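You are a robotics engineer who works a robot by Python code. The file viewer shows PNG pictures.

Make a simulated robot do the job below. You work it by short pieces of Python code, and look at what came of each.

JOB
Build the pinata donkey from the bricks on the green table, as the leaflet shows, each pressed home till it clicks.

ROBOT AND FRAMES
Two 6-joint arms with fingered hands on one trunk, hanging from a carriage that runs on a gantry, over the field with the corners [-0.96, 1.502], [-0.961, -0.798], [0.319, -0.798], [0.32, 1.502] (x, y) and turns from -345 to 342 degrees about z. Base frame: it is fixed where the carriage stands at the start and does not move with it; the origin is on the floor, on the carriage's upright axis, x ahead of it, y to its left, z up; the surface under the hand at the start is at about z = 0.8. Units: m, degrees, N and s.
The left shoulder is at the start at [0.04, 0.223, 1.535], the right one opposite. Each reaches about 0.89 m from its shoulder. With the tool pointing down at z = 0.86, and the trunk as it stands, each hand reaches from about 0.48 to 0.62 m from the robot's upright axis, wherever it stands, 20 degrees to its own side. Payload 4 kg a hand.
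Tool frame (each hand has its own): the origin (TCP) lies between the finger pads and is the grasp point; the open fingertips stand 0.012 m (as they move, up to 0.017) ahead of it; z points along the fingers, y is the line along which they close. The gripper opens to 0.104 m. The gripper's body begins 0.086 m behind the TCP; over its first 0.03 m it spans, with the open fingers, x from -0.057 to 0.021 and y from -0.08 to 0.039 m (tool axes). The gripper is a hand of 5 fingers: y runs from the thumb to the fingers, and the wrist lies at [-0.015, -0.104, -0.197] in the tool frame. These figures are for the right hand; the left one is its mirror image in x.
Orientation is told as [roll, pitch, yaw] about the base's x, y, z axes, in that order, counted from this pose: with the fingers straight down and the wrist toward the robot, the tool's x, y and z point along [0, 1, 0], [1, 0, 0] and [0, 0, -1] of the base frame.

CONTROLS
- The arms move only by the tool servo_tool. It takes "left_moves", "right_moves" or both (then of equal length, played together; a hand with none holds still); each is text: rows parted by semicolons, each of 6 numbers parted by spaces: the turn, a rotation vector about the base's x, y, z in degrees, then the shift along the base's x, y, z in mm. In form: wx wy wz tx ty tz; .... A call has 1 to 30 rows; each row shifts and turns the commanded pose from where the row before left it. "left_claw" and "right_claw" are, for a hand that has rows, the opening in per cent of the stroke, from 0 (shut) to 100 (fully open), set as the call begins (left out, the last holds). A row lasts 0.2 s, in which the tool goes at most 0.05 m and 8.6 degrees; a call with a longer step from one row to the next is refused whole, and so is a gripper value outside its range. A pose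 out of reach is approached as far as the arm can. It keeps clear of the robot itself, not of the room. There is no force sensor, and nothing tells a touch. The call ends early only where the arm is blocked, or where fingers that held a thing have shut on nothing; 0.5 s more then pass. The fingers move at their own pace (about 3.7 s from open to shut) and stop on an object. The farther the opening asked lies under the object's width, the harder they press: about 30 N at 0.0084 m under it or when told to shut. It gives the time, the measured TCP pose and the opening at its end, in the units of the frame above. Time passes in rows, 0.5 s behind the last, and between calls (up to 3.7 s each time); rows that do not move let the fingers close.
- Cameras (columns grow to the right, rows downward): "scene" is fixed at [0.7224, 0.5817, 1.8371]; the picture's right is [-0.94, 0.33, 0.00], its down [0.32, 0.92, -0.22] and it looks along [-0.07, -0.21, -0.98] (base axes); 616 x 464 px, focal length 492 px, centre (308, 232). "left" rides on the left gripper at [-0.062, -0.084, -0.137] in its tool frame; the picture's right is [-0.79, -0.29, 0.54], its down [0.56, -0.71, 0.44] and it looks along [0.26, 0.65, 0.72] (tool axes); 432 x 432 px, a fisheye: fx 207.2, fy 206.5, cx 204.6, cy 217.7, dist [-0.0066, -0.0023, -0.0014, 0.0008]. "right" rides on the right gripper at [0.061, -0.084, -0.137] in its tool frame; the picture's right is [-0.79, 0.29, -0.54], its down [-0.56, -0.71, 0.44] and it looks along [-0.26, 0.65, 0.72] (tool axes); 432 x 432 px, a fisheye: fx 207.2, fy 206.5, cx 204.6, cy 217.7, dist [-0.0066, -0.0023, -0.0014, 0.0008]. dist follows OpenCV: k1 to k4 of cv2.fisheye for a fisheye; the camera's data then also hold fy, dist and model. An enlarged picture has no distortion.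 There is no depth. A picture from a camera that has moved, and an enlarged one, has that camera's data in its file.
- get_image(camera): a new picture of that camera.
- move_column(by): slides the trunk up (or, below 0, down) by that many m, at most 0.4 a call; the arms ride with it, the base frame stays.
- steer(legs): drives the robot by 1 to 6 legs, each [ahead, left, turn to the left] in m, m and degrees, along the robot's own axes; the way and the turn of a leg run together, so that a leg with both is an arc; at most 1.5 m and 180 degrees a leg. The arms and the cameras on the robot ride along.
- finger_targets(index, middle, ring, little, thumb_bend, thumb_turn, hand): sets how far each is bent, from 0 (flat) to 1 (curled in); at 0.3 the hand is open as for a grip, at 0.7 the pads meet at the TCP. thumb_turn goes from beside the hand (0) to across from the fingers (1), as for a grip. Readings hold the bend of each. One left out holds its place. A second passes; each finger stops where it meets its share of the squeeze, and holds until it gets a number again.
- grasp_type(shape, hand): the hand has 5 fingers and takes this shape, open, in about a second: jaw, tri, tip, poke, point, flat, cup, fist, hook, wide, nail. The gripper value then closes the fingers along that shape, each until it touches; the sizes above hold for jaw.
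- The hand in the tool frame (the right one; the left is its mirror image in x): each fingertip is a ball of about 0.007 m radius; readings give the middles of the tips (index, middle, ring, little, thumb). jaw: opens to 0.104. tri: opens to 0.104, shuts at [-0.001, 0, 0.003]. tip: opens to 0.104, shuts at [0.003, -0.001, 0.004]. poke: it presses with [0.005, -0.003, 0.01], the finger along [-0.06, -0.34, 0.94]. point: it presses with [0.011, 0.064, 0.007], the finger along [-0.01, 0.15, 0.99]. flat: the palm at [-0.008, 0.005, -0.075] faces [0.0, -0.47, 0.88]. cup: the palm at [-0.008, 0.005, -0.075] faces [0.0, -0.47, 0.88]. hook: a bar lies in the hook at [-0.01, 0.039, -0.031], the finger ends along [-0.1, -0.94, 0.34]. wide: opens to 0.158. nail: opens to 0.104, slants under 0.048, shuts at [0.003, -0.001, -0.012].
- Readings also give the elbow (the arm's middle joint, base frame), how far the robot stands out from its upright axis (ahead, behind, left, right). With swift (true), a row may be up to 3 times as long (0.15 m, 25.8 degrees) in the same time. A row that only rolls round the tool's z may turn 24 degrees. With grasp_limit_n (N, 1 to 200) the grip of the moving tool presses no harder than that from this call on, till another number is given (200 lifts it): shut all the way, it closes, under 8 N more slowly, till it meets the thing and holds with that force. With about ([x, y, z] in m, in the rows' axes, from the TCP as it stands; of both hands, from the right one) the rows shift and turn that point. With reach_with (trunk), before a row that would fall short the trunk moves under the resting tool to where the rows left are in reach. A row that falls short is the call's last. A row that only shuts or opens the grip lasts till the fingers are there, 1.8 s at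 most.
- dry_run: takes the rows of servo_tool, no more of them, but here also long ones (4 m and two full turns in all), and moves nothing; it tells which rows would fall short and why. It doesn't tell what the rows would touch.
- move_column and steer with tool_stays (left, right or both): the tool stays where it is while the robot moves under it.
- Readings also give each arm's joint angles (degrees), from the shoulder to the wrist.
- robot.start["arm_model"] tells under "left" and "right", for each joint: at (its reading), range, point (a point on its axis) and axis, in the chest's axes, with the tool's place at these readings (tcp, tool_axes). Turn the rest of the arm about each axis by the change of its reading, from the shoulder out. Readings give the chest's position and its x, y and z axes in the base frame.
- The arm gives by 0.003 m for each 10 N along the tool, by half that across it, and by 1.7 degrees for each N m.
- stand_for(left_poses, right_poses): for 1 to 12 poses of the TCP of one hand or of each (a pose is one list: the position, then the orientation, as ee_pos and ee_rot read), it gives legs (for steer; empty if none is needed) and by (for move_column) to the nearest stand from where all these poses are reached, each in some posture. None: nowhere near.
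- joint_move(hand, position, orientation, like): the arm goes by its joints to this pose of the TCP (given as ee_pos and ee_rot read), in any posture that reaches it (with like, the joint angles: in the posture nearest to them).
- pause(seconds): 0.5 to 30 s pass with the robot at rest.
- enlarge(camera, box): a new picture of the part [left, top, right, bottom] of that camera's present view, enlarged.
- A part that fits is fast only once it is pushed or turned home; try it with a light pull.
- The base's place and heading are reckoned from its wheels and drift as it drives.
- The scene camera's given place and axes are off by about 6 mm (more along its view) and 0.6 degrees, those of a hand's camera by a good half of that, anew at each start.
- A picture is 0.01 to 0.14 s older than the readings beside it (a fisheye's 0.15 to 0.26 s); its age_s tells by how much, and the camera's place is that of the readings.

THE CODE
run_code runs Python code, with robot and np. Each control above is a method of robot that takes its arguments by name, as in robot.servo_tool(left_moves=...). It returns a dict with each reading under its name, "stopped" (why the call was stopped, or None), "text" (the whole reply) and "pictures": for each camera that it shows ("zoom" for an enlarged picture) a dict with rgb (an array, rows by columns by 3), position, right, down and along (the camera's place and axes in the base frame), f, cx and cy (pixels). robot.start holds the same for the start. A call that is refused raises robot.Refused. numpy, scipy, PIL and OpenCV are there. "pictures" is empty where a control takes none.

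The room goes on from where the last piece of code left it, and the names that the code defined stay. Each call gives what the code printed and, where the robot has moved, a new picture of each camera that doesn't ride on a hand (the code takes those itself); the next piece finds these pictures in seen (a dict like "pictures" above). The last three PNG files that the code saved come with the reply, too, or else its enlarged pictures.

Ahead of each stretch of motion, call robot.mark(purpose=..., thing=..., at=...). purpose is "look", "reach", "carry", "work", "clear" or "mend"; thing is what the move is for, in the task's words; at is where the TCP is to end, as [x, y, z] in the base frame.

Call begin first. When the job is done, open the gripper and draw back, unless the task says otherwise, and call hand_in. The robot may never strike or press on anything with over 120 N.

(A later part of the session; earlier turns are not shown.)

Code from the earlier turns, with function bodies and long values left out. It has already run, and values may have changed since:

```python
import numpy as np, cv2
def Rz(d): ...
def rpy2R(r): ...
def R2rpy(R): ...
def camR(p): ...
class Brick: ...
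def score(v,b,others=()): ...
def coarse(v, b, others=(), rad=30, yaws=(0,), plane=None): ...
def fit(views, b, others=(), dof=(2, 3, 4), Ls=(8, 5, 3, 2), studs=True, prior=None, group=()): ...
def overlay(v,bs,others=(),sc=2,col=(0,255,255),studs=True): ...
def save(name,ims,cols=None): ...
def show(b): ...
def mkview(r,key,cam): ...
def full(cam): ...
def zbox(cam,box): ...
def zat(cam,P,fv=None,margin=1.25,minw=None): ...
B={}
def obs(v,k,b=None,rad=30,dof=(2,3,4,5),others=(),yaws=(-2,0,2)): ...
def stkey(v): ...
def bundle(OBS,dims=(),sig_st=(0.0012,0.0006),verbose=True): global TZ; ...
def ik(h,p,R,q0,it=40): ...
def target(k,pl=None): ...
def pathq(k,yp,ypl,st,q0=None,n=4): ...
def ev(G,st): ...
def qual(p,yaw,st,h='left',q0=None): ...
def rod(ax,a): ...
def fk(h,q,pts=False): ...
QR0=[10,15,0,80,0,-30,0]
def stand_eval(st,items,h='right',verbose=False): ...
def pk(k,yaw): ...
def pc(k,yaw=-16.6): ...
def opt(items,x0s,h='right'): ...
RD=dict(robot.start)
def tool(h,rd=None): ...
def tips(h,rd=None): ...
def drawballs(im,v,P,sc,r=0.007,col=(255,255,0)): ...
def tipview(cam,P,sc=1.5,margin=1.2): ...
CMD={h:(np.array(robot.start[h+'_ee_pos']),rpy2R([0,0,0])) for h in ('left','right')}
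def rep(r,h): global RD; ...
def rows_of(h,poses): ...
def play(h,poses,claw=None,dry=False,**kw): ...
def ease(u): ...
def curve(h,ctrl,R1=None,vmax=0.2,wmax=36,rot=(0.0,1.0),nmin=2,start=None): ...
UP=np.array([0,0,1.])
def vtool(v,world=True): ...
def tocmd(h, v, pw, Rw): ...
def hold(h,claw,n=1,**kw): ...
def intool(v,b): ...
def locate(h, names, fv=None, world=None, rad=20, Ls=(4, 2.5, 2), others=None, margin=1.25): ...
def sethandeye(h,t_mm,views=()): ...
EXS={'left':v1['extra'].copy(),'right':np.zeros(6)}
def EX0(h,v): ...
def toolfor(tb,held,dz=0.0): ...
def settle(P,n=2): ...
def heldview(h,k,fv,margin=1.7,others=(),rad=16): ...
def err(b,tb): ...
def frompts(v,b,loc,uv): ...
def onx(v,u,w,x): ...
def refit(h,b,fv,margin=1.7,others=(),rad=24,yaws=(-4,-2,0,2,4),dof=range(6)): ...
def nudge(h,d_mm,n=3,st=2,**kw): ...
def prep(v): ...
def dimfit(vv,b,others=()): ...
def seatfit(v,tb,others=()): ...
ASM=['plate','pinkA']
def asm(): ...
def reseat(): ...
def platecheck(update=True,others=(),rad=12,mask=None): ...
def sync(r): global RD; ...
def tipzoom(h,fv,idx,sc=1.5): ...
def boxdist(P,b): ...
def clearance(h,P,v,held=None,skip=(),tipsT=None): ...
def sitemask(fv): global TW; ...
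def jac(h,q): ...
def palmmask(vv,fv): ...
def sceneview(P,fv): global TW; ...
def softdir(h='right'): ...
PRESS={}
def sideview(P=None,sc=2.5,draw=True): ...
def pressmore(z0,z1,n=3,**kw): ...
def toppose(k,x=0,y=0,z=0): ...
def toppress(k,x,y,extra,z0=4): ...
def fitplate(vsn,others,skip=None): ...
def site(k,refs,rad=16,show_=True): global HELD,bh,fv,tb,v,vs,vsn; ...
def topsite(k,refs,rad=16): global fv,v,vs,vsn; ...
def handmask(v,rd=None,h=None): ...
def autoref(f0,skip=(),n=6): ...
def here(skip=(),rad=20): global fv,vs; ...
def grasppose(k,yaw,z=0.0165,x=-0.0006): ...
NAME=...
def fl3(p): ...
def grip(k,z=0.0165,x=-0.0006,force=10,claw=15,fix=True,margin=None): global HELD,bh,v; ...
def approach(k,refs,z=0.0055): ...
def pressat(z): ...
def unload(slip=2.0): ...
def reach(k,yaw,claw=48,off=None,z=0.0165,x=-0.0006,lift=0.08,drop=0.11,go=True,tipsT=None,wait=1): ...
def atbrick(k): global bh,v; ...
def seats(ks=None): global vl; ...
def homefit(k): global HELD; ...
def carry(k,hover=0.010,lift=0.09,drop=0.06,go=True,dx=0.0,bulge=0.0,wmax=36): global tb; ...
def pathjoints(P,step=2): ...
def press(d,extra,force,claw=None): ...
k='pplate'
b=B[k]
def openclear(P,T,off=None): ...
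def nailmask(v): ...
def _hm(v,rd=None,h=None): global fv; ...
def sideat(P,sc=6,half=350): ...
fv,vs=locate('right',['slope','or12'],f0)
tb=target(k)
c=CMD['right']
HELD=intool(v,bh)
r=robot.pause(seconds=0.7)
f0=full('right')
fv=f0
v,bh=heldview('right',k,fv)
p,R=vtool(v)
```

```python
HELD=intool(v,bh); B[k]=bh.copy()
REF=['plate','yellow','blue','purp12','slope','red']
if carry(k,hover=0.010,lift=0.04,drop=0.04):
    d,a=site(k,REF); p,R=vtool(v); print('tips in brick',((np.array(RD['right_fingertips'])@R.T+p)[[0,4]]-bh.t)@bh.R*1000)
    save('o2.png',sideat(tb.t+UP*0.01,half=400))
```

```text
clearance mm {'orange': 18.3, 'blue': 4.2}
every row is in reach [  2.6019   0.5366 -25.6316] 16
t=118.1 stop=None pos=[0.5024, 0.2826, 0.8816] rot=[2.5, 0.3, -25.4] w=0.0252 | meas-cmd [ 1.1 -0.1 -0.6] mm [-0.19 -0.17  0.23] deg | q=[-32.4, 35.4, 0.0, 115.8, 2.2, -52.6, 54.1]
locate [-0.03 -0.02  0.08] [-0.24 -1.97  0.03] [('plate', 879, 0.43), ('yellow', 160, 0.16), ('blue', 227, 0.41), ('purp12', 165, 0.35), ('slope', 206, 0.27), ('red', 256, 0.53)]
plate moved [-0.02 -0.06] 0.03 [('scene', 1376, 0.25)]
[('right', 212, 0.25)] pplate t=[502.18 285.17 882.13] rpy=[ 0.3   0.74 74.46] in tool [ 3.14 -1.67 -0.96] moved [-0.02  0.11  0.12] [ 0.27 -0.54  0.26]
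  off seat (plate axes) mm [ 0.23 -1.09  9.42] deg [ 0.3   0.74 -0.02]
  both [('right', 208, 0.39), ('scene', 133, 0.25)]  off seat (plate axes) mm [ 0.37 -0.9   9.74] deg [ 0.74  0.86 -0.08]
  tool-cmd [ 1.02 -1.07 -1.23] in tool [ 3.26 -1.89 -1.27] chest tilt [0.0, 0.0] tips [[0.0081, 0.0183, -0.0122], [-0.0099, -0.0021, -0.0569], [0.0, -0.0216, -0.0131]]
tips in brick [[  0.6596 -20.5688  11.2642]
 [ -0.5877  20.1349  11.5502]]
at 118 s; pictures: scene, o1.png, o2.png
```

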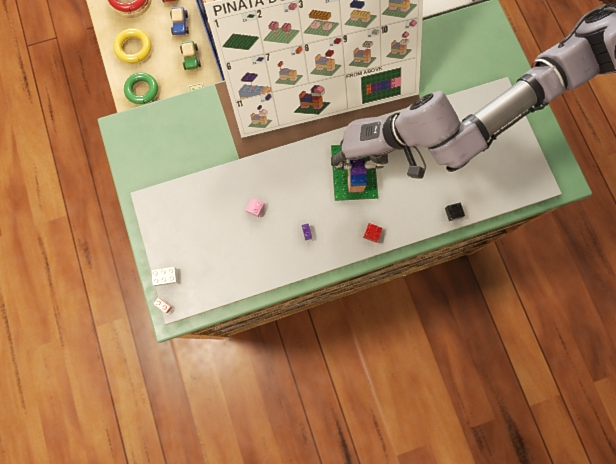

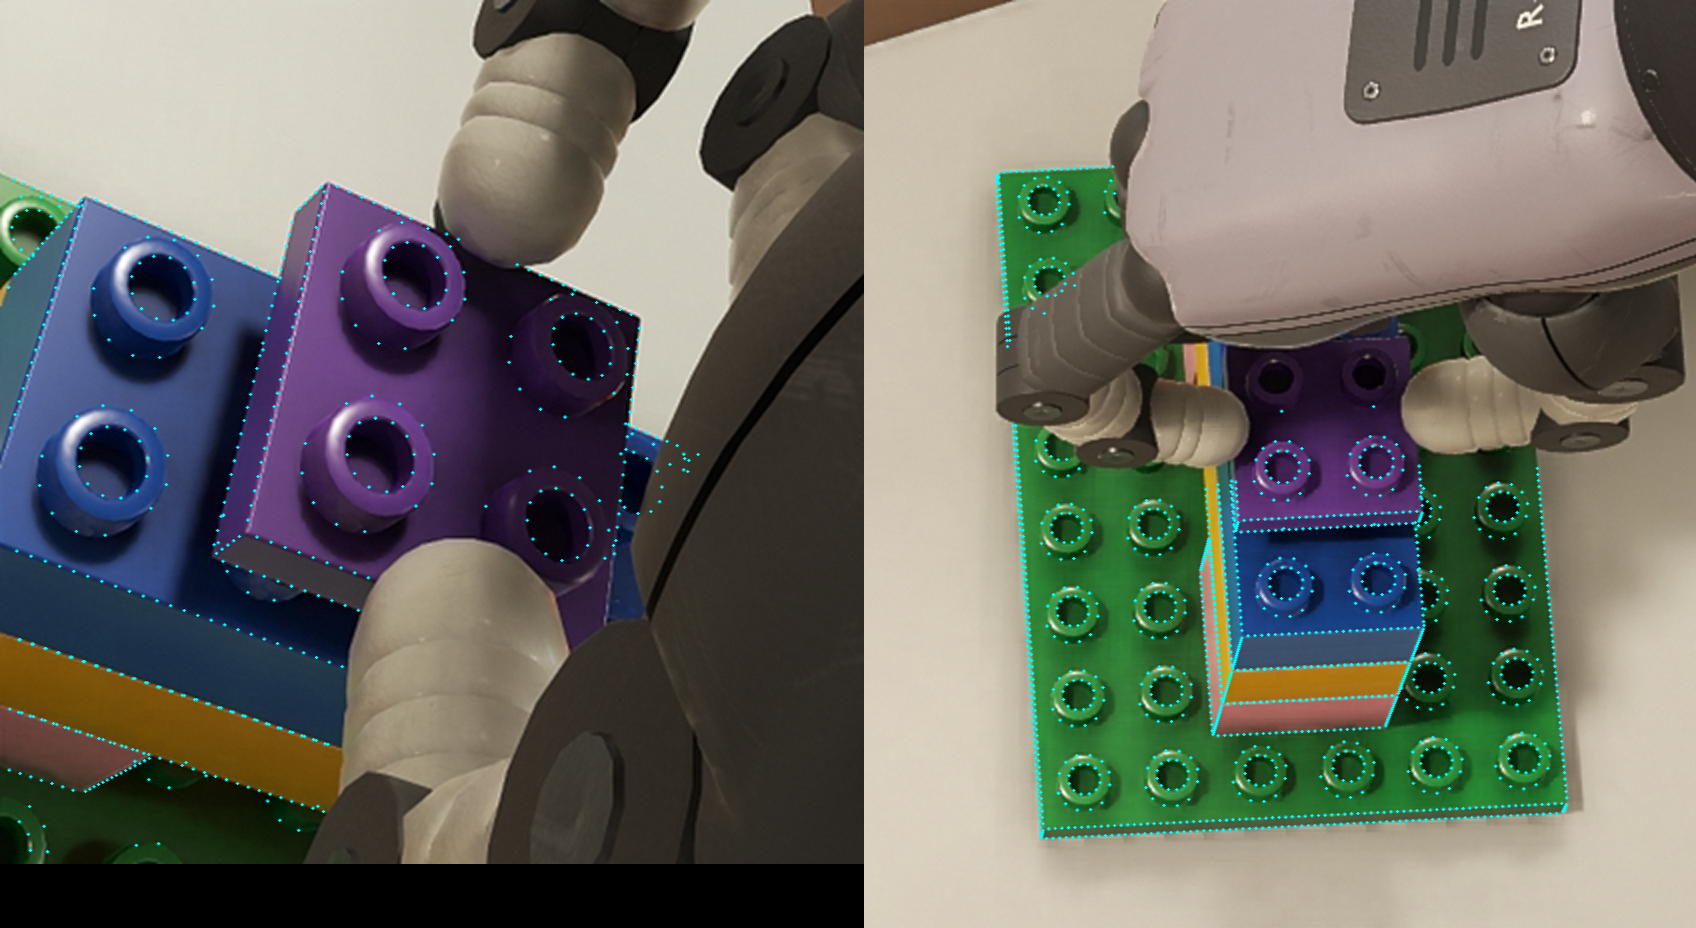

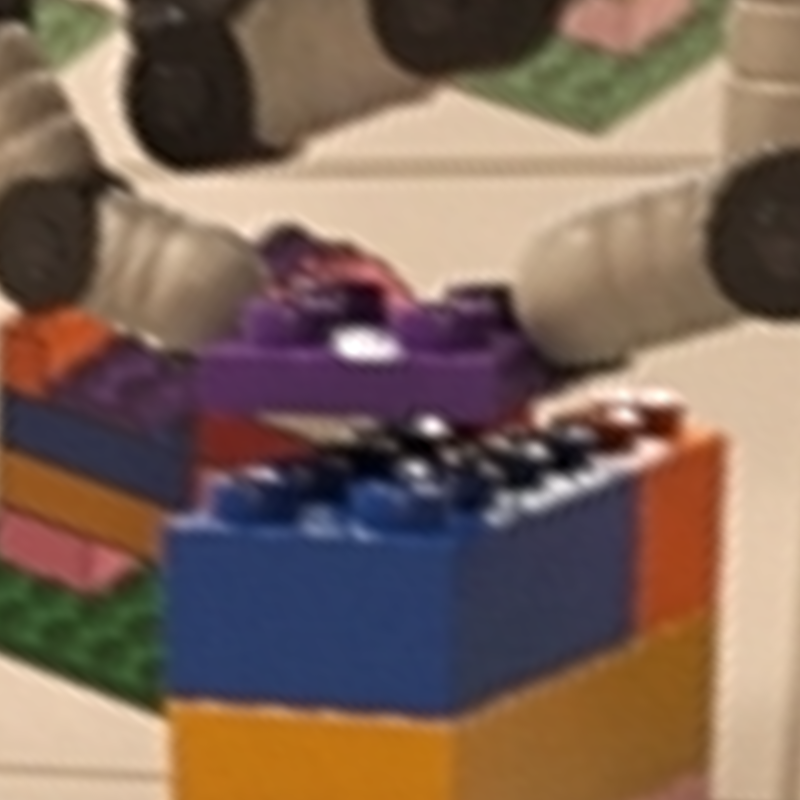

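```python
d,a=approach(k,REF,0.0062)
if np.hypot(d[0],d[1])<1.0 and abs(a[2])<1.6:
    r=press(d,2.5,8); HELD=(HELD[0]-[0,0,0.002],HELD[1]); d,a=site(k,REF); d,a=homefit(k)
    save('o2.png',sideat(tb.t+UP*0.01,half=400))
```

```text
t=119.4 stop=None pos=[0.5019, 0.2835, 0.878] rot=[3.8, 0.1, -25.7] w=0.0251 | meas-cmd [ 1.5  0.9 -0.7] mm [ 0.26  0.04 -0.15] deg | q=[-33.2, 35.5, 0.0, 115.2, 2.0, -50.3, 55.5]
locate [ 0.07 -0.05  0.09] [-0.18 -1.42 -1.47] [('plate', 855, 0.41), ('yellow', 150, 0.21), ('blue', 211, 0.4), ('purp12', 165, 0.33), ('slope', 205, 0.25), ('red', 254, 0.42)]
plate moved [ 0. -0.] -0.0 [('scene', 1428, 0.25)]
[('right', 210, 0.24)] pplate t=[500.23 286.5  878.12] rpy=[-1.23  1.6  72.42] in tool [ 3.49 -1.69 -0.66] moved [0.23 0.2  0.61] [-1.86 -1.73  1.58]
  off seat (plate axes) mm [0.99 1.15 5.41] deg [-1.2   1.63 -2.04]
  both [('right', 207, 0.54), ('scene', 165, 0.35)]  off seat (plate axes) mm [1.18 1.36 5.75] deg [-0.75  2.42 -2.37]
  tool-cmd [-0.14  0.04 -1.45] in tool [ 3.66 -1.93 -0.99] chest tilt [0.0, 0.0] tips [[0.0081, 0.0183, -0.0122], [-0.0099, -0.0021, -0.0569], [0.0011, -0.0216, -0.0126]]
at 119 s; pictures: scene, o1.png
```

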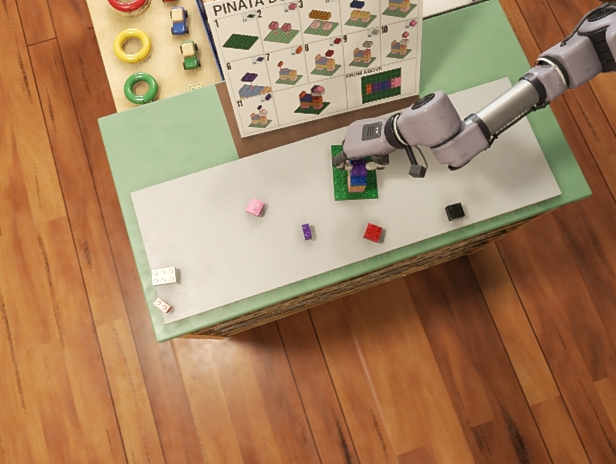

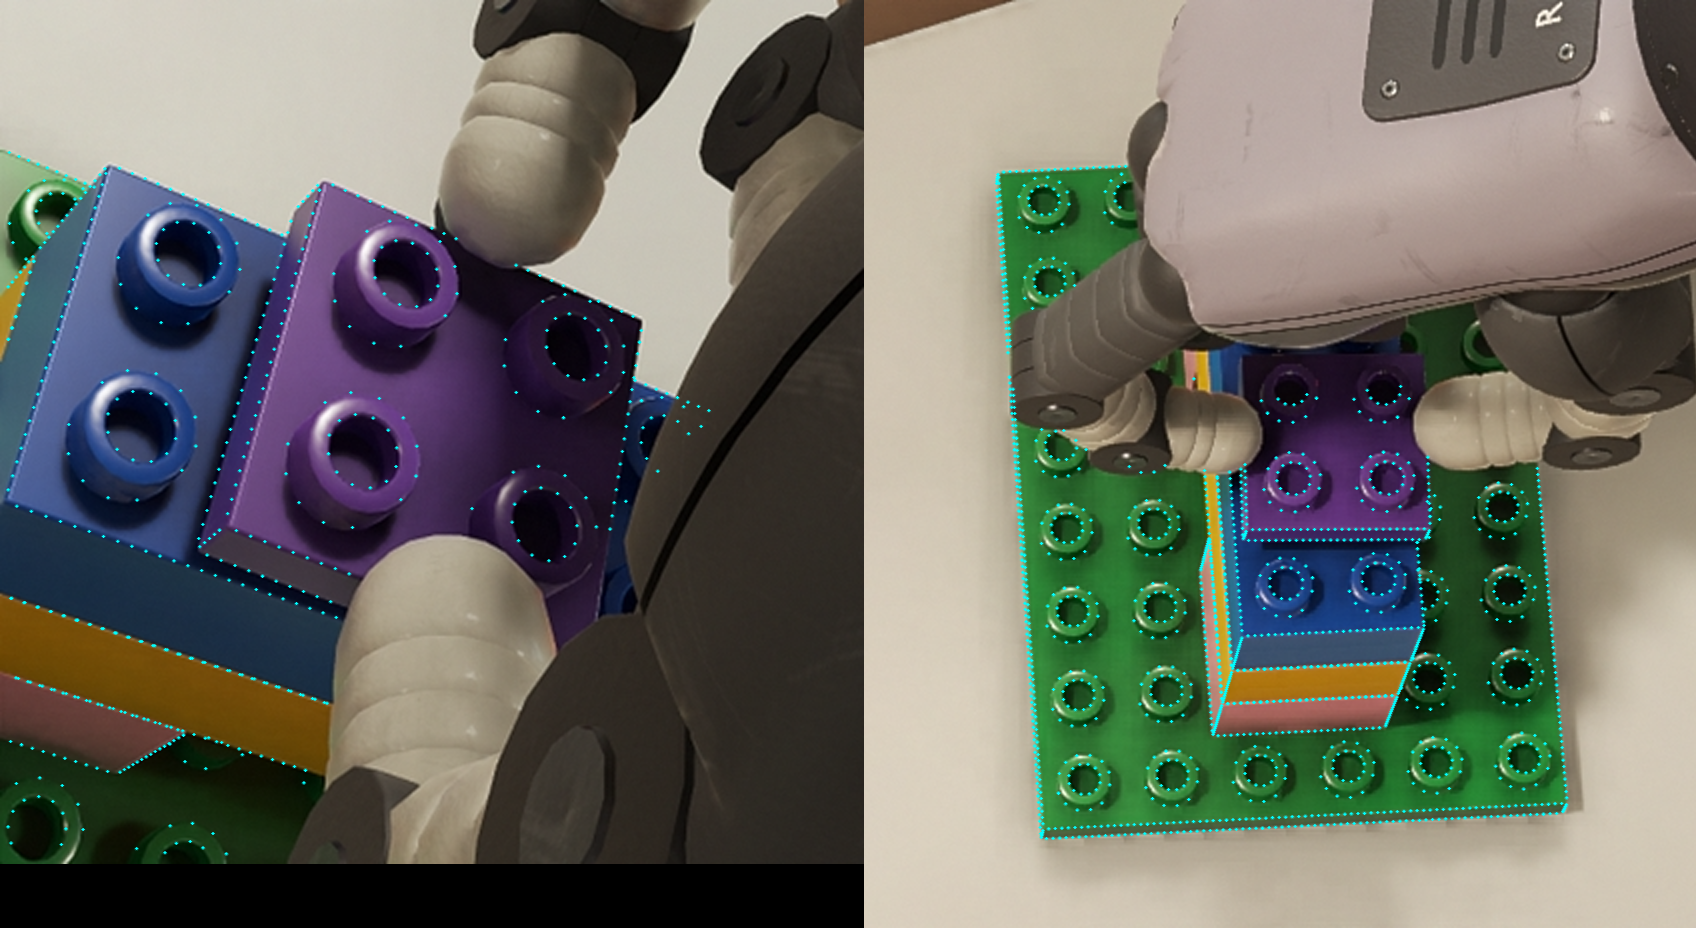

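```python
def trim(d,dyaw=0,dz=0,gain=0.8):
    p0,R=CMD['right']; c=p0-B['plate'].R@np.array([d[0],d[1],0])*gain/1000+UP*dz/1000; Q=Rz(dyaw); arm=R@HELD[0]; c=c+arm-Q@arm
    play('right',settle([(c,Q@R)],2)); return site(k,REF)
d,a=trim(d,1.2,-0.2,0.75)
if np.hypot(d[0],d[1])<0.9 and abs(a[2])<1.8:
    r=press(d*[.7,.7,1],2.5,8); HELD=(HELD[0]-[0,0,0.002],HELD[1]); d,a=site(k,REF); d,a=homefit(k)
    save('o2.png',sideat(tb.t+UP*0.01,half=400))
```

```text
t=120.1 stop=None pos=[0.5018, 0.282, 0.8776] rot=[3.9, 0.2, -24.3] w=0.0251 | meas-cmd [ 0.6  0.5 -0.9] mm [0.39 0.09 0.05] deg | q=[-33.5, 36.4, 0.0, 115.0, 3.1, -49.3, 54.6]
locate [-0.04  0.06 -0.23] [-1.18 -0.7  -1.72] [('plate', 794, 0.44), ('yellow', 156, 0.13), ('blue', 216, 0.45), ('purp12', 165, 0.36), ('slope', 205, 0.22), ('red', 256, 0.51)]
plate moved [-0. -0.] 0.0 [('scene', 1389, 0.26)]
[('right', 209, 0.24)] pplate t=[501.01 285.12 878.19] rpy=[-1.35  1.78 73.21] in tool [ 3.51 -1.67 -0.62] moved [-0.15  0.25  0.37] [-0.41  0.69 -0.16]
  off seat (plate axes) mm [-0.12  0.02  5.48] deg [-1.33  1.8  -1.25]
  both [('right', 207, 0.43), ('scene', 157, 1.11)]  off seat (plate axes) mm [0.06 0.31 5.95] deg [-0.85  1.89 -1.33]
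  tool-cmd [-0.14 -0.24 -1.15] in tool [ 3.68 -1.99 -1.08] chest tilt [0.0, 0.0] tips [[0.0081, 0.0183, -0.0122], [-0.0099, -0.0021, -0.0569], [0.0011, -0.0216, -0.0126]]
t=121.6 stop=None pos=[0.5009, 0.2816, 0.8739] rot=[4.0, -0.1, -24.2] w=0.0258 | meas-cmd [ 1.1 -0.3  3.9] mm [ 0.36 -0.22  0.15] deg | q=[-33.2, 35.4, 0.0, 114.2, 2.7, -48.5, 53.9]
locate [-0.05  0.04  0.1 ] [-0.9  -1.48 -0.92] [('plate', 777, 0.39), ('yellow', 152, 0.16), ('blue', 213, 0.46), ('purp12', 163, 0.38), ('slope', 206, 0.28), ('red', 255, 0.36)]
plate moved [-0.41  0.14] 0.16 [('scene', 1391, 0.24)]
[('right', 207, 0.26)] pplate t=[500.88 285.16 874.18] rpy=[-2.35 -1.65 74.87] in tool [ 3.3  -1.69 -1.2 ] moved [-0.38  0.31  1.88] [-0.68  3.69 -1.41]
  off seat (plate axes) mm [-0.14 -0.32  1.47] deg [-2.34 -1.66  0.19]
  both [('right', 208, 0.35), ('scene', 140, 0.28)]  off seat (plate axes) mm [ 0.02 -0.06  1.89] deg [-1.93 -1.62  0.12]
  tool-cmd [ 1.32 -0.4   2.73] in tool [ 3.44 -1.97 -1.61] chest tilt [0.0003, -0.0006] tips [[0.0081, 0.0183, -0.0122], [-0.0105, -0.0011, -0.0586], [0.0006, -0.0219, -0.0133]]
HOME? [('right', 207, 0.35), ('scene', 140, 0.27)]  off seat (plate axes) mm [ 0.02 -0.05  1.89] deg [-1.91 -1.62  0.1 ]
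  in tool [ 3.45 -1.97 -1.62]
at 122 s; pictures: scene, o1.png, o2.png
```

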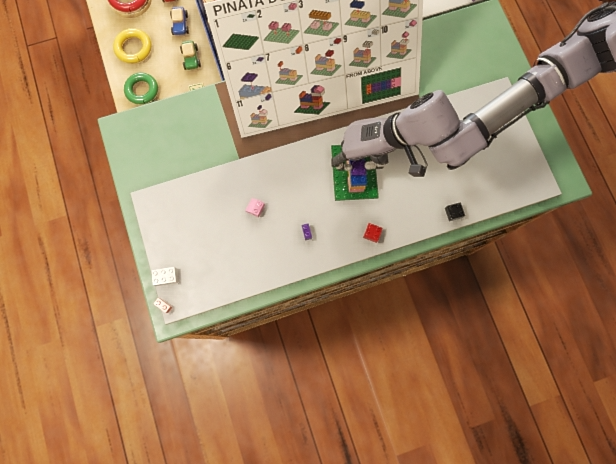

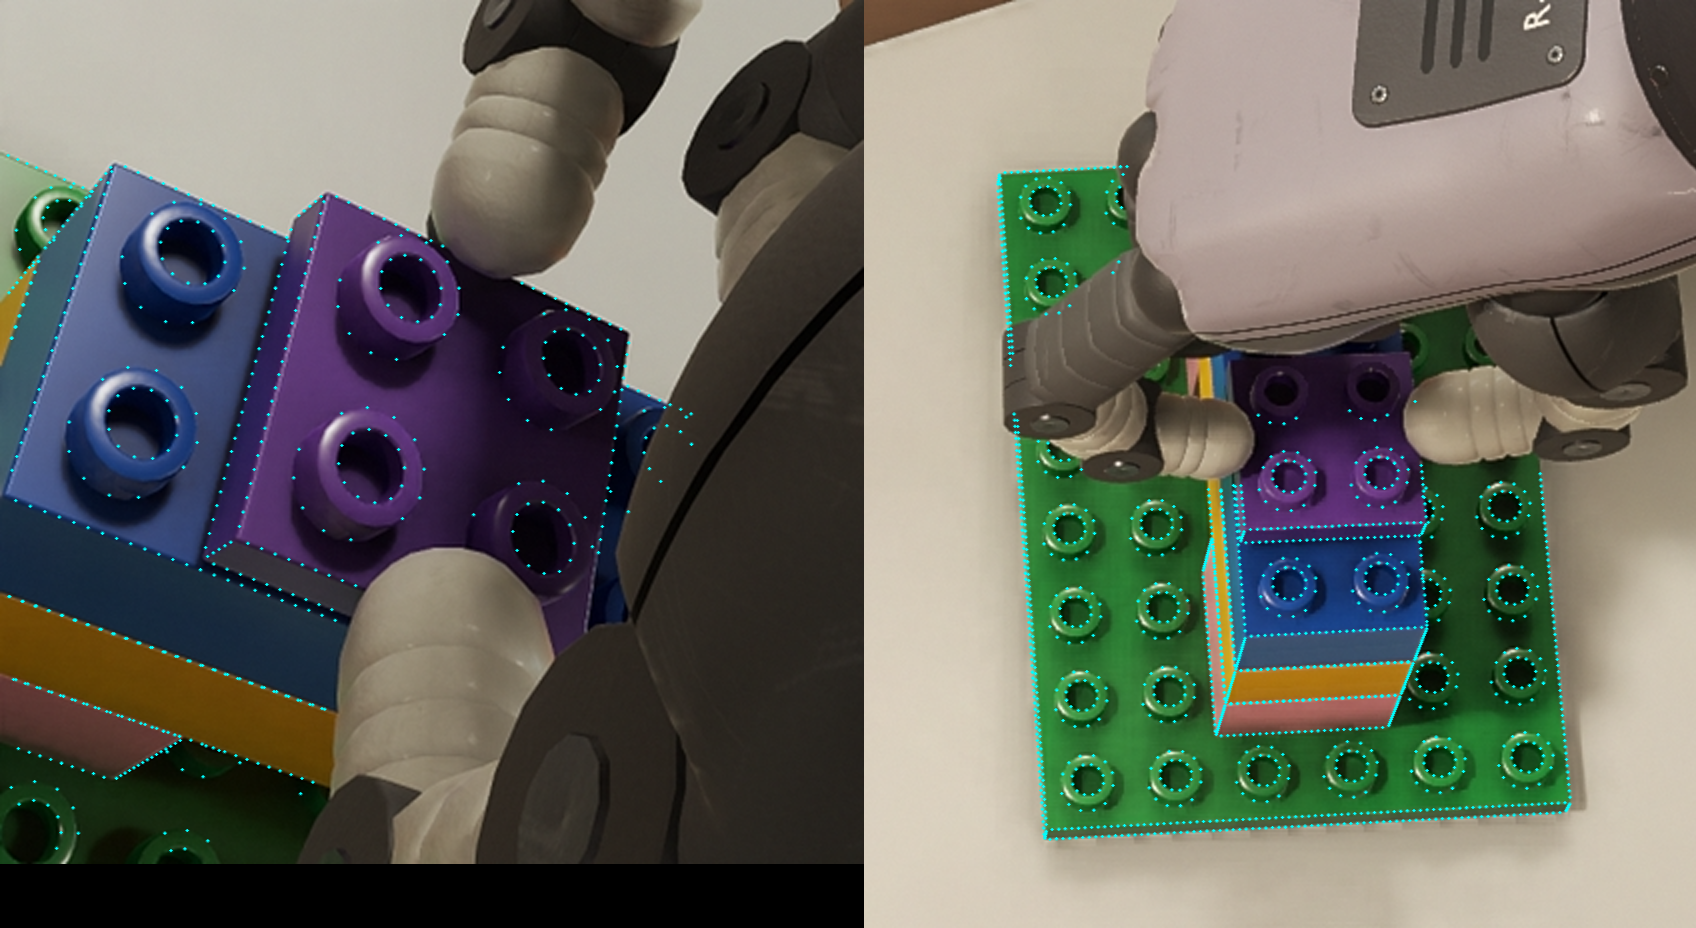

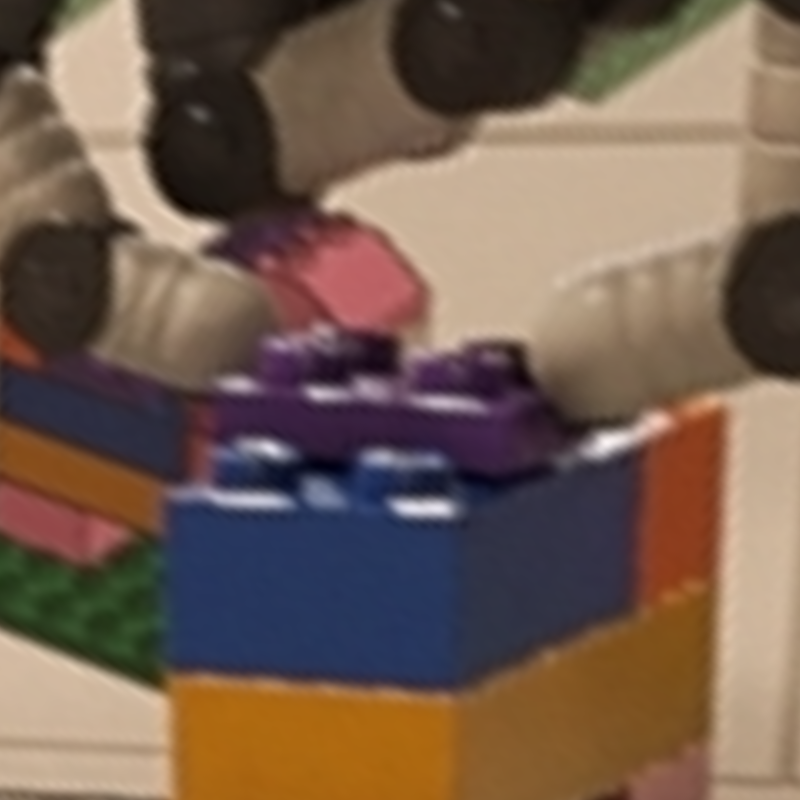

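```python
def pressmore(z1,n=3,shift=(0,0),**kw):
    z0=PRESS['z']; PRESS['z']=z1; PRESS['seat']=PRESS['seat']+B['plate'].R@np.array([*shift,0])/1000
    return play('right',settle([(pressat(z),CMD['right'][1]) for z in np.linspace(z0,z1,n+1)[1:]]),**kw)
r=pressmore(-10.5,4,shift=(0.4,0),grasp_limit_n=20); HELD=(HELD[0]-[0,0,0.001],HELD[1]); d,a=site(k,REF); d,a=homefit(k)
save('o2.png',sideat(tb.t+UP*0.01,half=400))
```

```text
t=122.9 stop=None pos=[0.5011, 0.2828, 0.87] rot=[3.9, -0.5, -24.2] w=0.0265 | meas-cmd [ 5.  -0.7  8. ] mm [ 0.11 -0.55  0.15] deg | q=[-33.3, 34.6, 0.0, 113.7, 1.9, -47.8, 53.5]
locate [0.05 0.03 0.09] [-0.74 -1.67 -1.53] [('plate', 781, 0.37), ('yellow', 150, 0.15), ('blue', 205, 0.5), ('purp12', 164, 0.31), ('slope', 204, 0.29), ('red', 253, 0.36)]
plate moved [-0.01  0.03] 0.01 [('scene', 1390, 0.24)]
[('right', 182, 0.37)] pplate t=[500.79 285.21 872.08] rpy=[ 0.28  0.02 74.85] in tool [ 3.28 -1.34 -1.87] moved [-0.16  0.63  0.75] [ 2.32 -2.01  0.18]
  off seat (plate axes) mm [-0.14 -0.25 -0.62] deg [0.28 0.02 0.2 ]
  both [('right', 207, 0.39), ('scene', 150, 0.28)]  off seat (plate axes) mm [ 0.04  0.   -0.23] deg [0.58 0.04 0.15]
  tool-cmd [ 4.62 -1.74  7.98] in tool [ 3.45 -1.61 -2.25] chest tilt [0.0009, -0.0013] tips [[0.0075, 0.019, -0.012], [-0.0094, -0.0028, -0.0584], [-0.0002, -0.022, -0.0128]]
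HOME? [('right', 206, 0.39), ('scene', 150, 0.28)]  off seat (plate axes) mm [ 0.04  0.   -0.24] deg [0.58 0.05 0.15]
  in tool [ 3.45 -1.61 -2.24]
at 123 s; pictures: scene, o1.png, o2.png
```

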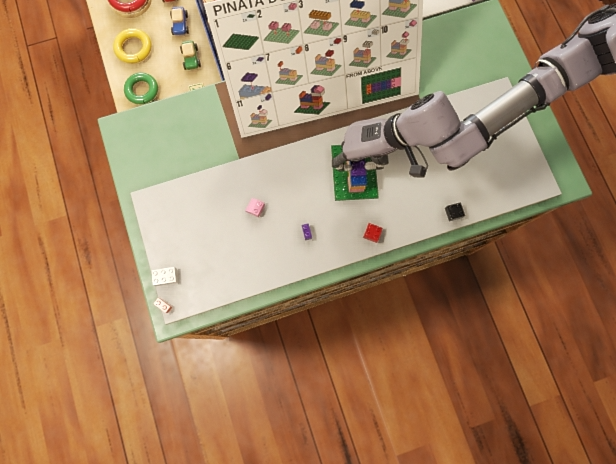

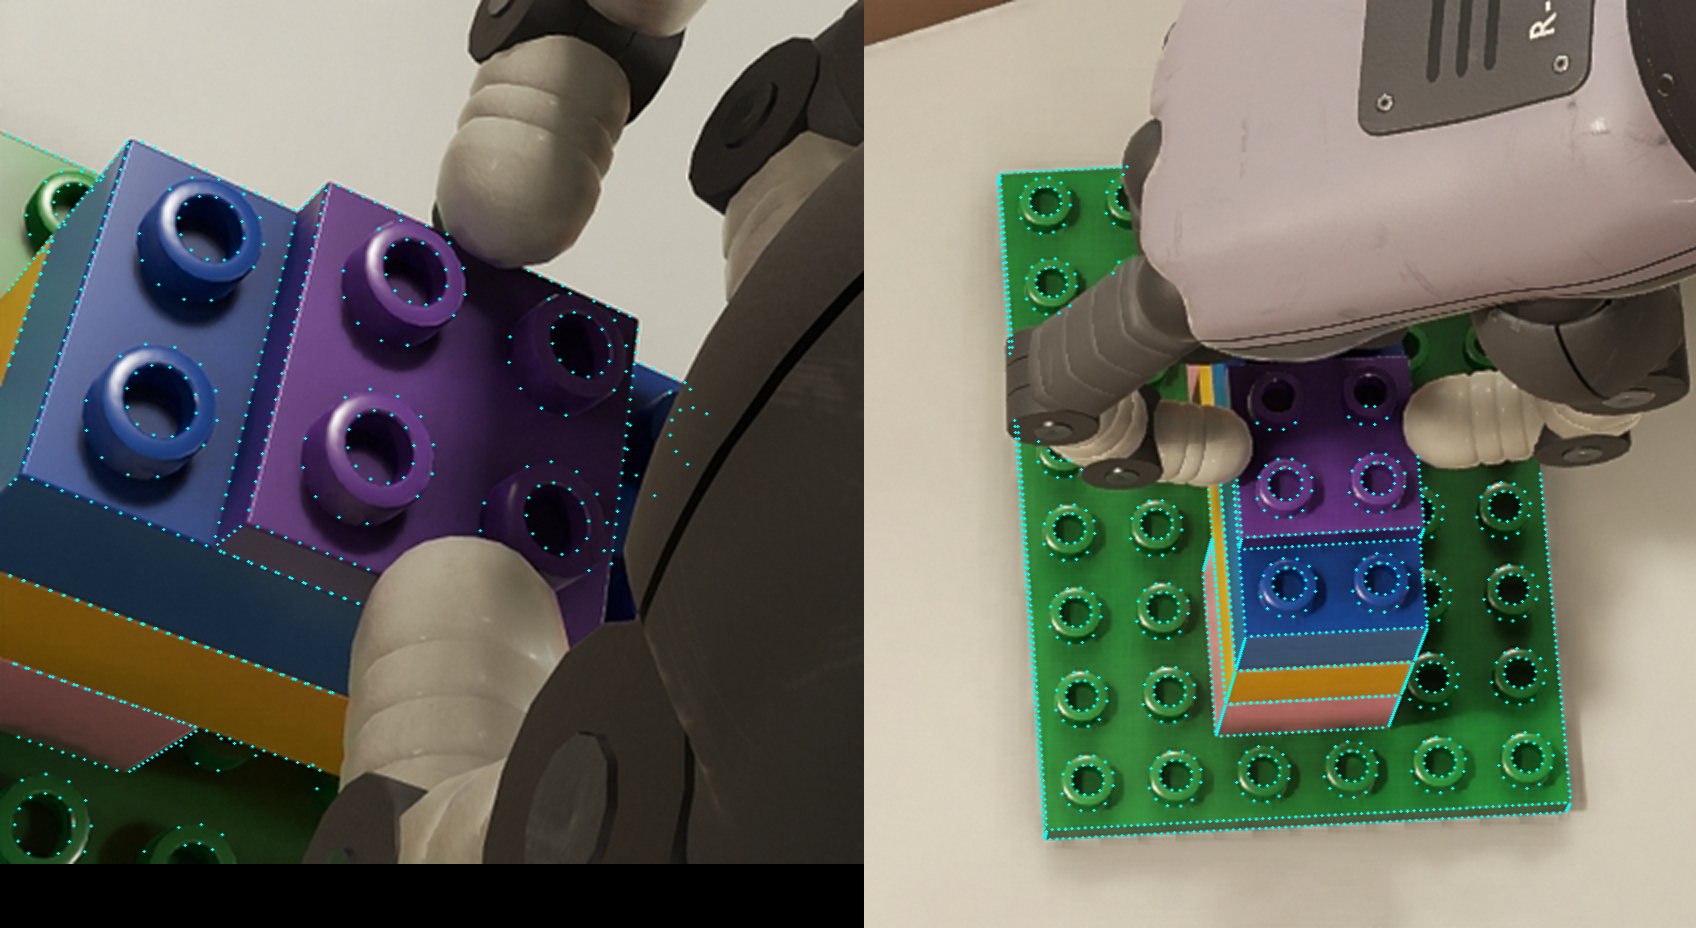

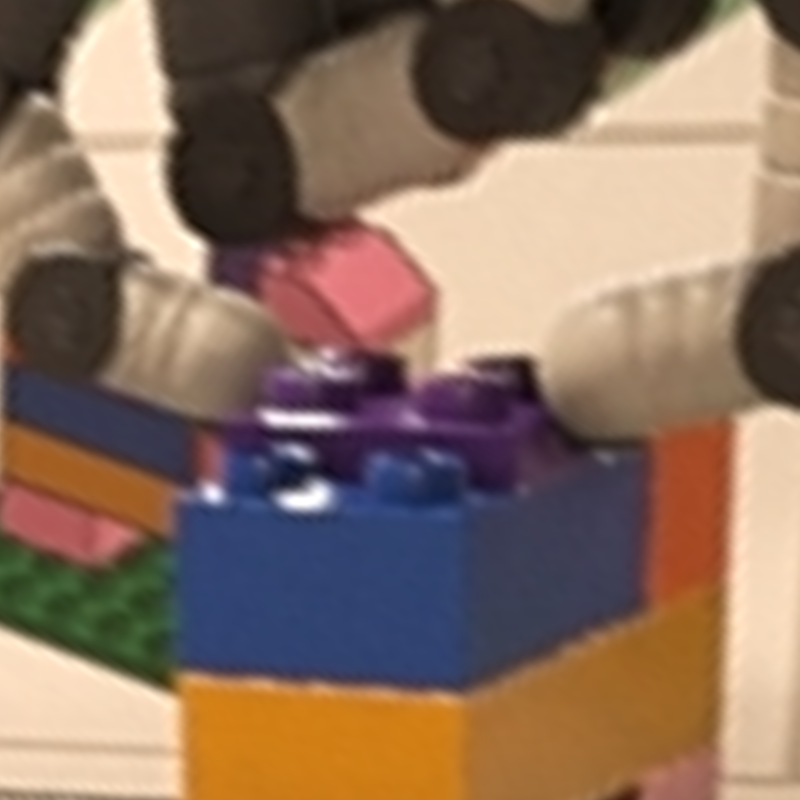

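```python
for cz in (1.385,):
  for nm,p,yaw in (('or12',B['or12'].t,-64),('or12 up',B['or12'].t+UP*0.06,-64),('white',B['white'].t+[-0.008,0,0.0165],80.7)):
    print(nm)
    for by in (0.5,0.56,0.62,0.68):
        print('  ',by,[qual(p,yaw,(0.305,by,hd,cz),'right',QR0)[0] for hd in (0,10,15,20,25,30,40)])
for cz in (1.385,1.43):
  for S in ((0.17,0.62,0),(0.15,0.58,0),(0.15,0.66,0),(0.10,0.62,0),(0.10,0.56,10)):
    print(S,cz); stand_eval((*S,cz),[('@or12',target('or12').t,-25),pk('red',-39),pk('red',51),pc('red',-15),('@white hi',target('white').t+UP*0.06,-15),pk('slope',46),('@slope hi',target('slope').t+UP*0.06,-15),('purp12',B['purp12'].t,76),('purp12',B['purp12'].t,-104)],'right',True)
```

```text
or12
   0.5 [-0.29, -0.313, -0.014, 0.33, 0.9, 1.22, 1.63]
   0.56 [-0.344, -0.24, 0.35, 0.9, 1.22, 1.46, 1.76]
   0.62 [-0.294, -0.032, 0.79, 1.14, 1.39, 1.58, 1.79]
   0.68 [-0.283, 0.47, 0.94, 1.24, 1.46, 1.61, 1.74]
or12 up
   0.5 [-0.316, 0.23, 0.8, 1.07, 1.37, 1.7, 1.43]
   0.56 [-0.249, 0.84, 1.12, 1.42, 1.72, 1.87, 1.46]
   0.62 [-0.098, 1.17, 1.45, 1.67, 1.84, 1.91, 1.58]
   0.68 [0.44, 1.3, 1.54, 1.73, 1.86, 1.92, 1.72]
white
   0.5 [-0.036, -0.002, 0.78, 1.09, 1.28, 1.38, 1.35]
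   0.56 [-0.039, -0.015, 0.59, 0.93, 1.12, 1.21, 1.18]
   0.62 [-0.048, -0.019, -0.003, 0.61, 0.85, 0.97, 0.98]
   0.68 [-0.064, -0.041, -0.029, -0.024, 0.26, 0.55, 0.68]
(0.17, 0.62, 0) 1.385
  @or12       -25.0 1.5 [-24.  -1.   0. 118. -17. -61.  28.]
  red         -39.0 -0.013 [-22. -23.   0. 102. -49. -50.  46.]
  red          51.0 1.82 [-17.   4.   0. 114.  33. -73. -52.]
  @red        -15.0 1.27 [-34.  28.   0. 125.   2. -57.  37.]
  @white hi   -15.0 0.74 [-39.  42.   0. 133.   4. -60.  50.]
  slope        46.0 1.45 [ 24.  17.   0.  63.  47. -67. -61.]
  @slope hi   -15.0 0.27 [-46.  58.   0. 135.   2. -56.  68.]
  purp12       76.0 1.9 [ 14.  11.   0.  77.  47. -84. -80.]
  purp12     -104.0 0.64 [ 19. -13.   0.  56. -47. -91. 116.]
(0.15, 0.58, 0) 1.385
  @or12       -25.0 0.85 [-20. -10.   0. 116. -24. -61.  24.]
  red         -39.0 -0.062 [-19. -23.   0.  97. -56. -49.  48.]
  red          51.0 1.23 [-13.  -5.   0. 111.  25. -75. -55.]
  @red        -15.0 1.28 [-26.  14.   0. 125.  -3. -64.  25.]
  @white hi   -15.0 0.73 [-27.  20.   0. 133.   1. -72.  30.]
  slope        46.0 1.43 [ 27.  12.   0.  60.  42. -66. -59.]
  @slope hi   -15.0 0.53 [-28.  27.   0. 136.   3. -73.  35.]
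  purp12       76.0 1.86 [ 17.   6.   0.  74.  42. -83. -79.]
  purp12     -104.0 0.43 [ 24. -17.   0.  46. -49. -90. 121.]
(0.15, 0.66, 0) 1.385
  @or12       -25.0 1.88 [-22.   9.   0. 116. -11. -62.  33.]
  red         -39.0 0.43 [-18. -17.   0. 102. -41. -55.  45.]
  red          51.0 1.93 [-14.  13.   0. 110.  40. -70. -50.]
  @red        -15.0 1.28 [-33.  38.   0. 120.   7. -53.  43.]
  @white hi   -15.0 0.44 [-42.  58.   0. 127.   7. -51.  64.]
  slope        46.0 0.93 [ 33.  20.   0.  48.  51. -66. -69.]
  @slope hi   -15.0 -0.051 [-52.  75.   0. 128.   2. -43.  84.]
  purp12       76.0 1.57 [ 19.  15.   0.  68.  51. -84. -84.]
  purp12     -104.0 0.95 [ 23.  -9.   0.  52. -43. -89. 115.]
(0.1, 0.62, 0) 1.385
  @or12       -25.0 1.5 [-12.  -0.   0. 110. -17. -64.  28.]
  red         -39.0 0.14 [-10. -21.   0.  93. -47. -55.  48.]
  red          51.0 1.77 [ -5.   4.   0. 103.  32. -74. -52.]
  @red        -15.0 1.75 [-18.  22.   0. 117.   5. -64.  28.]
  @white hi   -15.0 1.26 [-20.  30.   0. 125.   9. -70.  34.]
  slope        46.0 -0.013 [ 52.  14.   0.  16.  48. -56. -79.]
  @slope hi   -15.0 1.06 [-21.  36.   0. 128.  12. -71.  38.]
  purp12       76.0 1.18 [ 30.   9.   0.  54.  45. -80. -87.]
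  purp12     -104.0 0.78 [ 36. -11.   0.  28. -43. -84. 124.]
(0.1, 0.56, 10) 1.385
  @or12       -25.0 1.37 [-19.  -2.   0. 114. -24. -65.  38.]
  red         -39.0 0.05 [-14. -22.   0.  95. -53. -58.  58.]
  red          51.0 1.74 [-13.   3.   0. 110.  28. -69. -43.]
  @red        -15.0 1.36 [-29.  22.   0. 124.  -5. -63.  42.]
  @white hi   -15.0 0.8 [-32.  32.   0. 132.  -1. -69.  50.]
  slope        46.0 1.29 [ 26.  20.   0.  58.  48. -62. -55.]
  @slope hi   -15.0 0.6 [-36.  41.   0. 135.   1. -70.  58.]
  purp12       76.0 1.73 [ 17.  14.   0.  72.  49. -78. -74.]
  purp12     -104.0 0.93 [ 29.  -9.   0.  42. -39. -92. 125.]
(0.17, 0.62, 0) 1.43
  @or12       -25.0 1.51 [-24.  -0.   0. 110. -19. -53.  32.]
  red         -39.0 0.18 [-21. -20.   0.  93. -51. -45.  55.]
  red          51.0 1.79 [-16.   4.   0. 105.  34. -66. -57.]
  @red        -15.0 1.82 [-31.  22.   0. 117.  -0. -51.  32.]
  @white hi   -15.0 1.24 [-35.  31.   0. 125.   2. -56.  40.]
  slope        46.0 0.98 [ 28.  16.   0.  48.  49. -61. -70.]
  @slope hi   -15.0 0.97 [-38.  38.   0. 128.   3. -56.  47.]
  purp12       76.0 1.55 [ 17.  10.   0.  65.  47. -78. -87.]
  purp12     -104.0 0.73 [ 22. -12.   0.  43. -46. -84. 123.]
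(0.15, 0.58, 0) 1.43
  @or12       -25.0 0.97 [-20.  -9.   0. 107. -25. -53.  29.]
  red         -39.0 -0.019 [-18. -23.   0.  88. -58. -45.  59.]
  red          51.0 1.28 [-12.  -4.   0. 102.  27. -68. -58.]
  @red        -15.0 1.83 [-26.  11.   0. 117.  -4. -56.  24.]
  @white hi   -15.0 1.23 [-27.  16.   0. 126.  -2. -64.  27.]
  slope        46.0 0.91 [ 31.  11.   0.  45.  45. -58. -68.]
  @slope hi   -15.0 1.01 [-28.  21.   0. 129.   0. -66.  31.]
  purp12       76.0 1.47 [ 20.   5.   0.  61.  42. -76. -86.]
  purp12     -104.0 0.53 [ 29. -15.   0.  30. -47. -82. 130.]
(0.15, 0.66, 0) 1.43
  @or12       -25.0 2.05 [-21.   8.   0. 107. -13. -54.  35.]
  red         -39.0 0.62 [-17. -14.   0.  93. -43. -49.  53.]
  red          51.0 2.03 [-13.  11.   0. 101.  41. -65. -56.]
  @red        -15.0 1.81 [-29.  30.   0. 112.   6. -48.  36.]
  @white hi   -15.0 1.16 [-34.  42.   0. 120.   8. -51.  46.]
  slope        46.0 -0.007 [ 35.  18.   0.  38.  52. -60. -76.]
  @slope hi   -15.0 0.79 [-39.  50.   0. 123.   8. -50.  55.]
  purp12       76.0 1.15 [ 23.  13.   0.  54.  50. -77. -92.]
  purp12     -104.0 1.0 [ 26.  -8.   0.  37. -43. -81. 122.]
(0.1, 0.62, 0) 1.43
  @or12       -25.0 1.51 [-12.  -0.   0. 101. -18. -56.  31.]
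  red         -39.0 0.35 [ -9. -18.   0.  84. -49. -50.  56.]
  red          51.0 1.75 [ -4.   3.   0.  94.  33. -68. -57.]
  @red        -15.0 2.08 [-18.  18.   0. 109.   2. -56.  25.]
  @white hi   -15.0 1.68 [-19.  25.   0. 118.   6. -63.  30.]
  slope        46.0 -0.034 [ 52.  13.   0.  10.  50. -51. -84.]
  @slope hi   -15.0 1.47 [-21.  29.   0. 121.   8. -65.  33.]
  purp12       76.0 0.4 [ 38.   8.   0.  31.  46. -70. -98.]
  purp12     -104.0 -0.013 [ 36. -10.   0.  22. -43. -79. 128.]
(0.1, 0.56, 10) 1.43
  @or12       -25.0 1.41 [-19.  -2.   0. 105. -26. -57.  43.]
  red         -39.0 0.28 [-13. -19.   0.  86. -55. -53.  67.]
  red          51.0 1.72 [-12.   3.   0. 101.  29. -62. -47.]
  @red        -15.0 1.92 [-28.  18.   0. 115.  -7. -56.  40.]
  @white hi   -15.0 1.31 [-31.  25.   0. 124.  -4. -63.  45.]
  slope        46.0 0.73 [ 32.  18.   0.  41.  51. -54. -66.]
  @slope hi   -15.0 1.1 [-33.  31.   0. 128.  -2. -64.  49.]
  purp12       76.0 1.34 [ 20.  12.   0.  59.  49. -72. -82.]
  purp12     -104.0 0.63 [ 35.  -8.   0.  23. -39. -82. 134.]
at 123 s; pictures: none, as the robot has not moved
```

```python
def drive(x,y,hd):
    bx,by,h0=RD['robot x, y, heading']; dh=hd-h0; t=np.radians(dh)/2; d=Rz(h0+dh/2).T@np.array([x-bx,y-by,0])/(np.sinc(t/np.pi))
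    p,R=CMD['right']; r=robot.steer(legs=[[float(d[0]),float(d[1]),float(dh)]]); sync(r)
    nx,ny,h1=RD['robot x, y, heading']; Q=Rz(h1-h0); est=Q@(p-[bx,by,0])+[nx,ny,0]; print('cmd carried - reading',np.round((est-CMD['right'][0])*1000,1),R2rpy(Q@R)-R2rpy(CMD['right'][1]))
    CMD['right']=(np.r_[(est[:2]+CMD['right'][0][:2])/2,est[2]],Q@R)
unload(0.6); ASM.append(k); reseat()
k='or12'; b=B[k]; robot.mark(purpose='reach',thing=NAME[k],at=fl3(b.t))
TNAIL=np.array([[0.0085,0.029,-0.0112],[0,-0.032,-0.0125],[-0.01,0.015,-0.035]])
p0=CMD['right'][0]; P=[CMD['right']]+curve('right',[p0+UP*0.03,p0+[0.01,0,0.045],[0.57,0.29,0.915]],rpy2R([0,0,-40]),vmax=0.15,rot=(0.3,1))
c=openclear(P,TNAIL); t=play('right',P,dry=True); print(t.split('\n')[0])
if c>2 and t.startswith('every'):
    play('right',P,claw=44); drive(0.303,0.67,22)
    f0=full('right'); f0['extra']=EXS['right']; print(autoref(f0)); here(rad=36)
    print('tool-cmd',(vtool(fv)[0]-CMD['right'][0])*1000,R2rpy(vtool(fv)[1]),R2rpy(CMD['right'][1]))
    save('o1.png',[overlay(fv,[]),overlay(vs[0],list(B.values()))])
```

```text
t=123.8 stop=None pos=[0.5007, 0.2831, 0.8729] rot=[4.0, 0.2, -24.4] w=0.0240 | meas-cmd [-0.8  1.3  1. ] mm [ 0.48  0.05 -0.06] deg | q=[-33.0, 35.3, 0.0, 114.1, 2.9, -48.8, 53.7]
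clear {'blue': 8.0, 'pplate': 5.9}
every row is in reach
t=126.6 stop=None pos=[0.5714, 0.2892, 0.9134] rot=[0.3, 0.3, -39.9] w=0.0429 | meas-cmd [ 1.4 -0.8 -1.6] mm [0.42 0.04 0.1 ] deg | q=[-13.3, 22.7, 0.0, 112.5, -5.8, -73.6, 52.1]
t=128.4 None base [0.3034, 0.6728, 22.4] chest [0.3029, 0.6717, 1.3853] R [0.8361, 0.4215, 0.914] [0.4, 0.1, -18.8] [-13.3, 22.8, 0.0, 112.5, -5.9, -73.4, 52.1] L [0.5626, 1.0914, 0.8405]
cmd carried - reading [-1.4  3.9  1. ] [-0.4 -0.1 -0.2]
['or12', 'white', 'slope']
locate [-0.06  0.2   0.13] [-1.56 -0.72 -1.49] [('or12', 199, 0.31), ('white', 229, 0.32), ('slope', 264, 0.25)]
tool-cmd [-1.3468 -1.4676 -1.8216] [  0.3      0.2788 -18.7322] [  0.   0. -19.]
at 128 s; pictures: scene, o1.png
```

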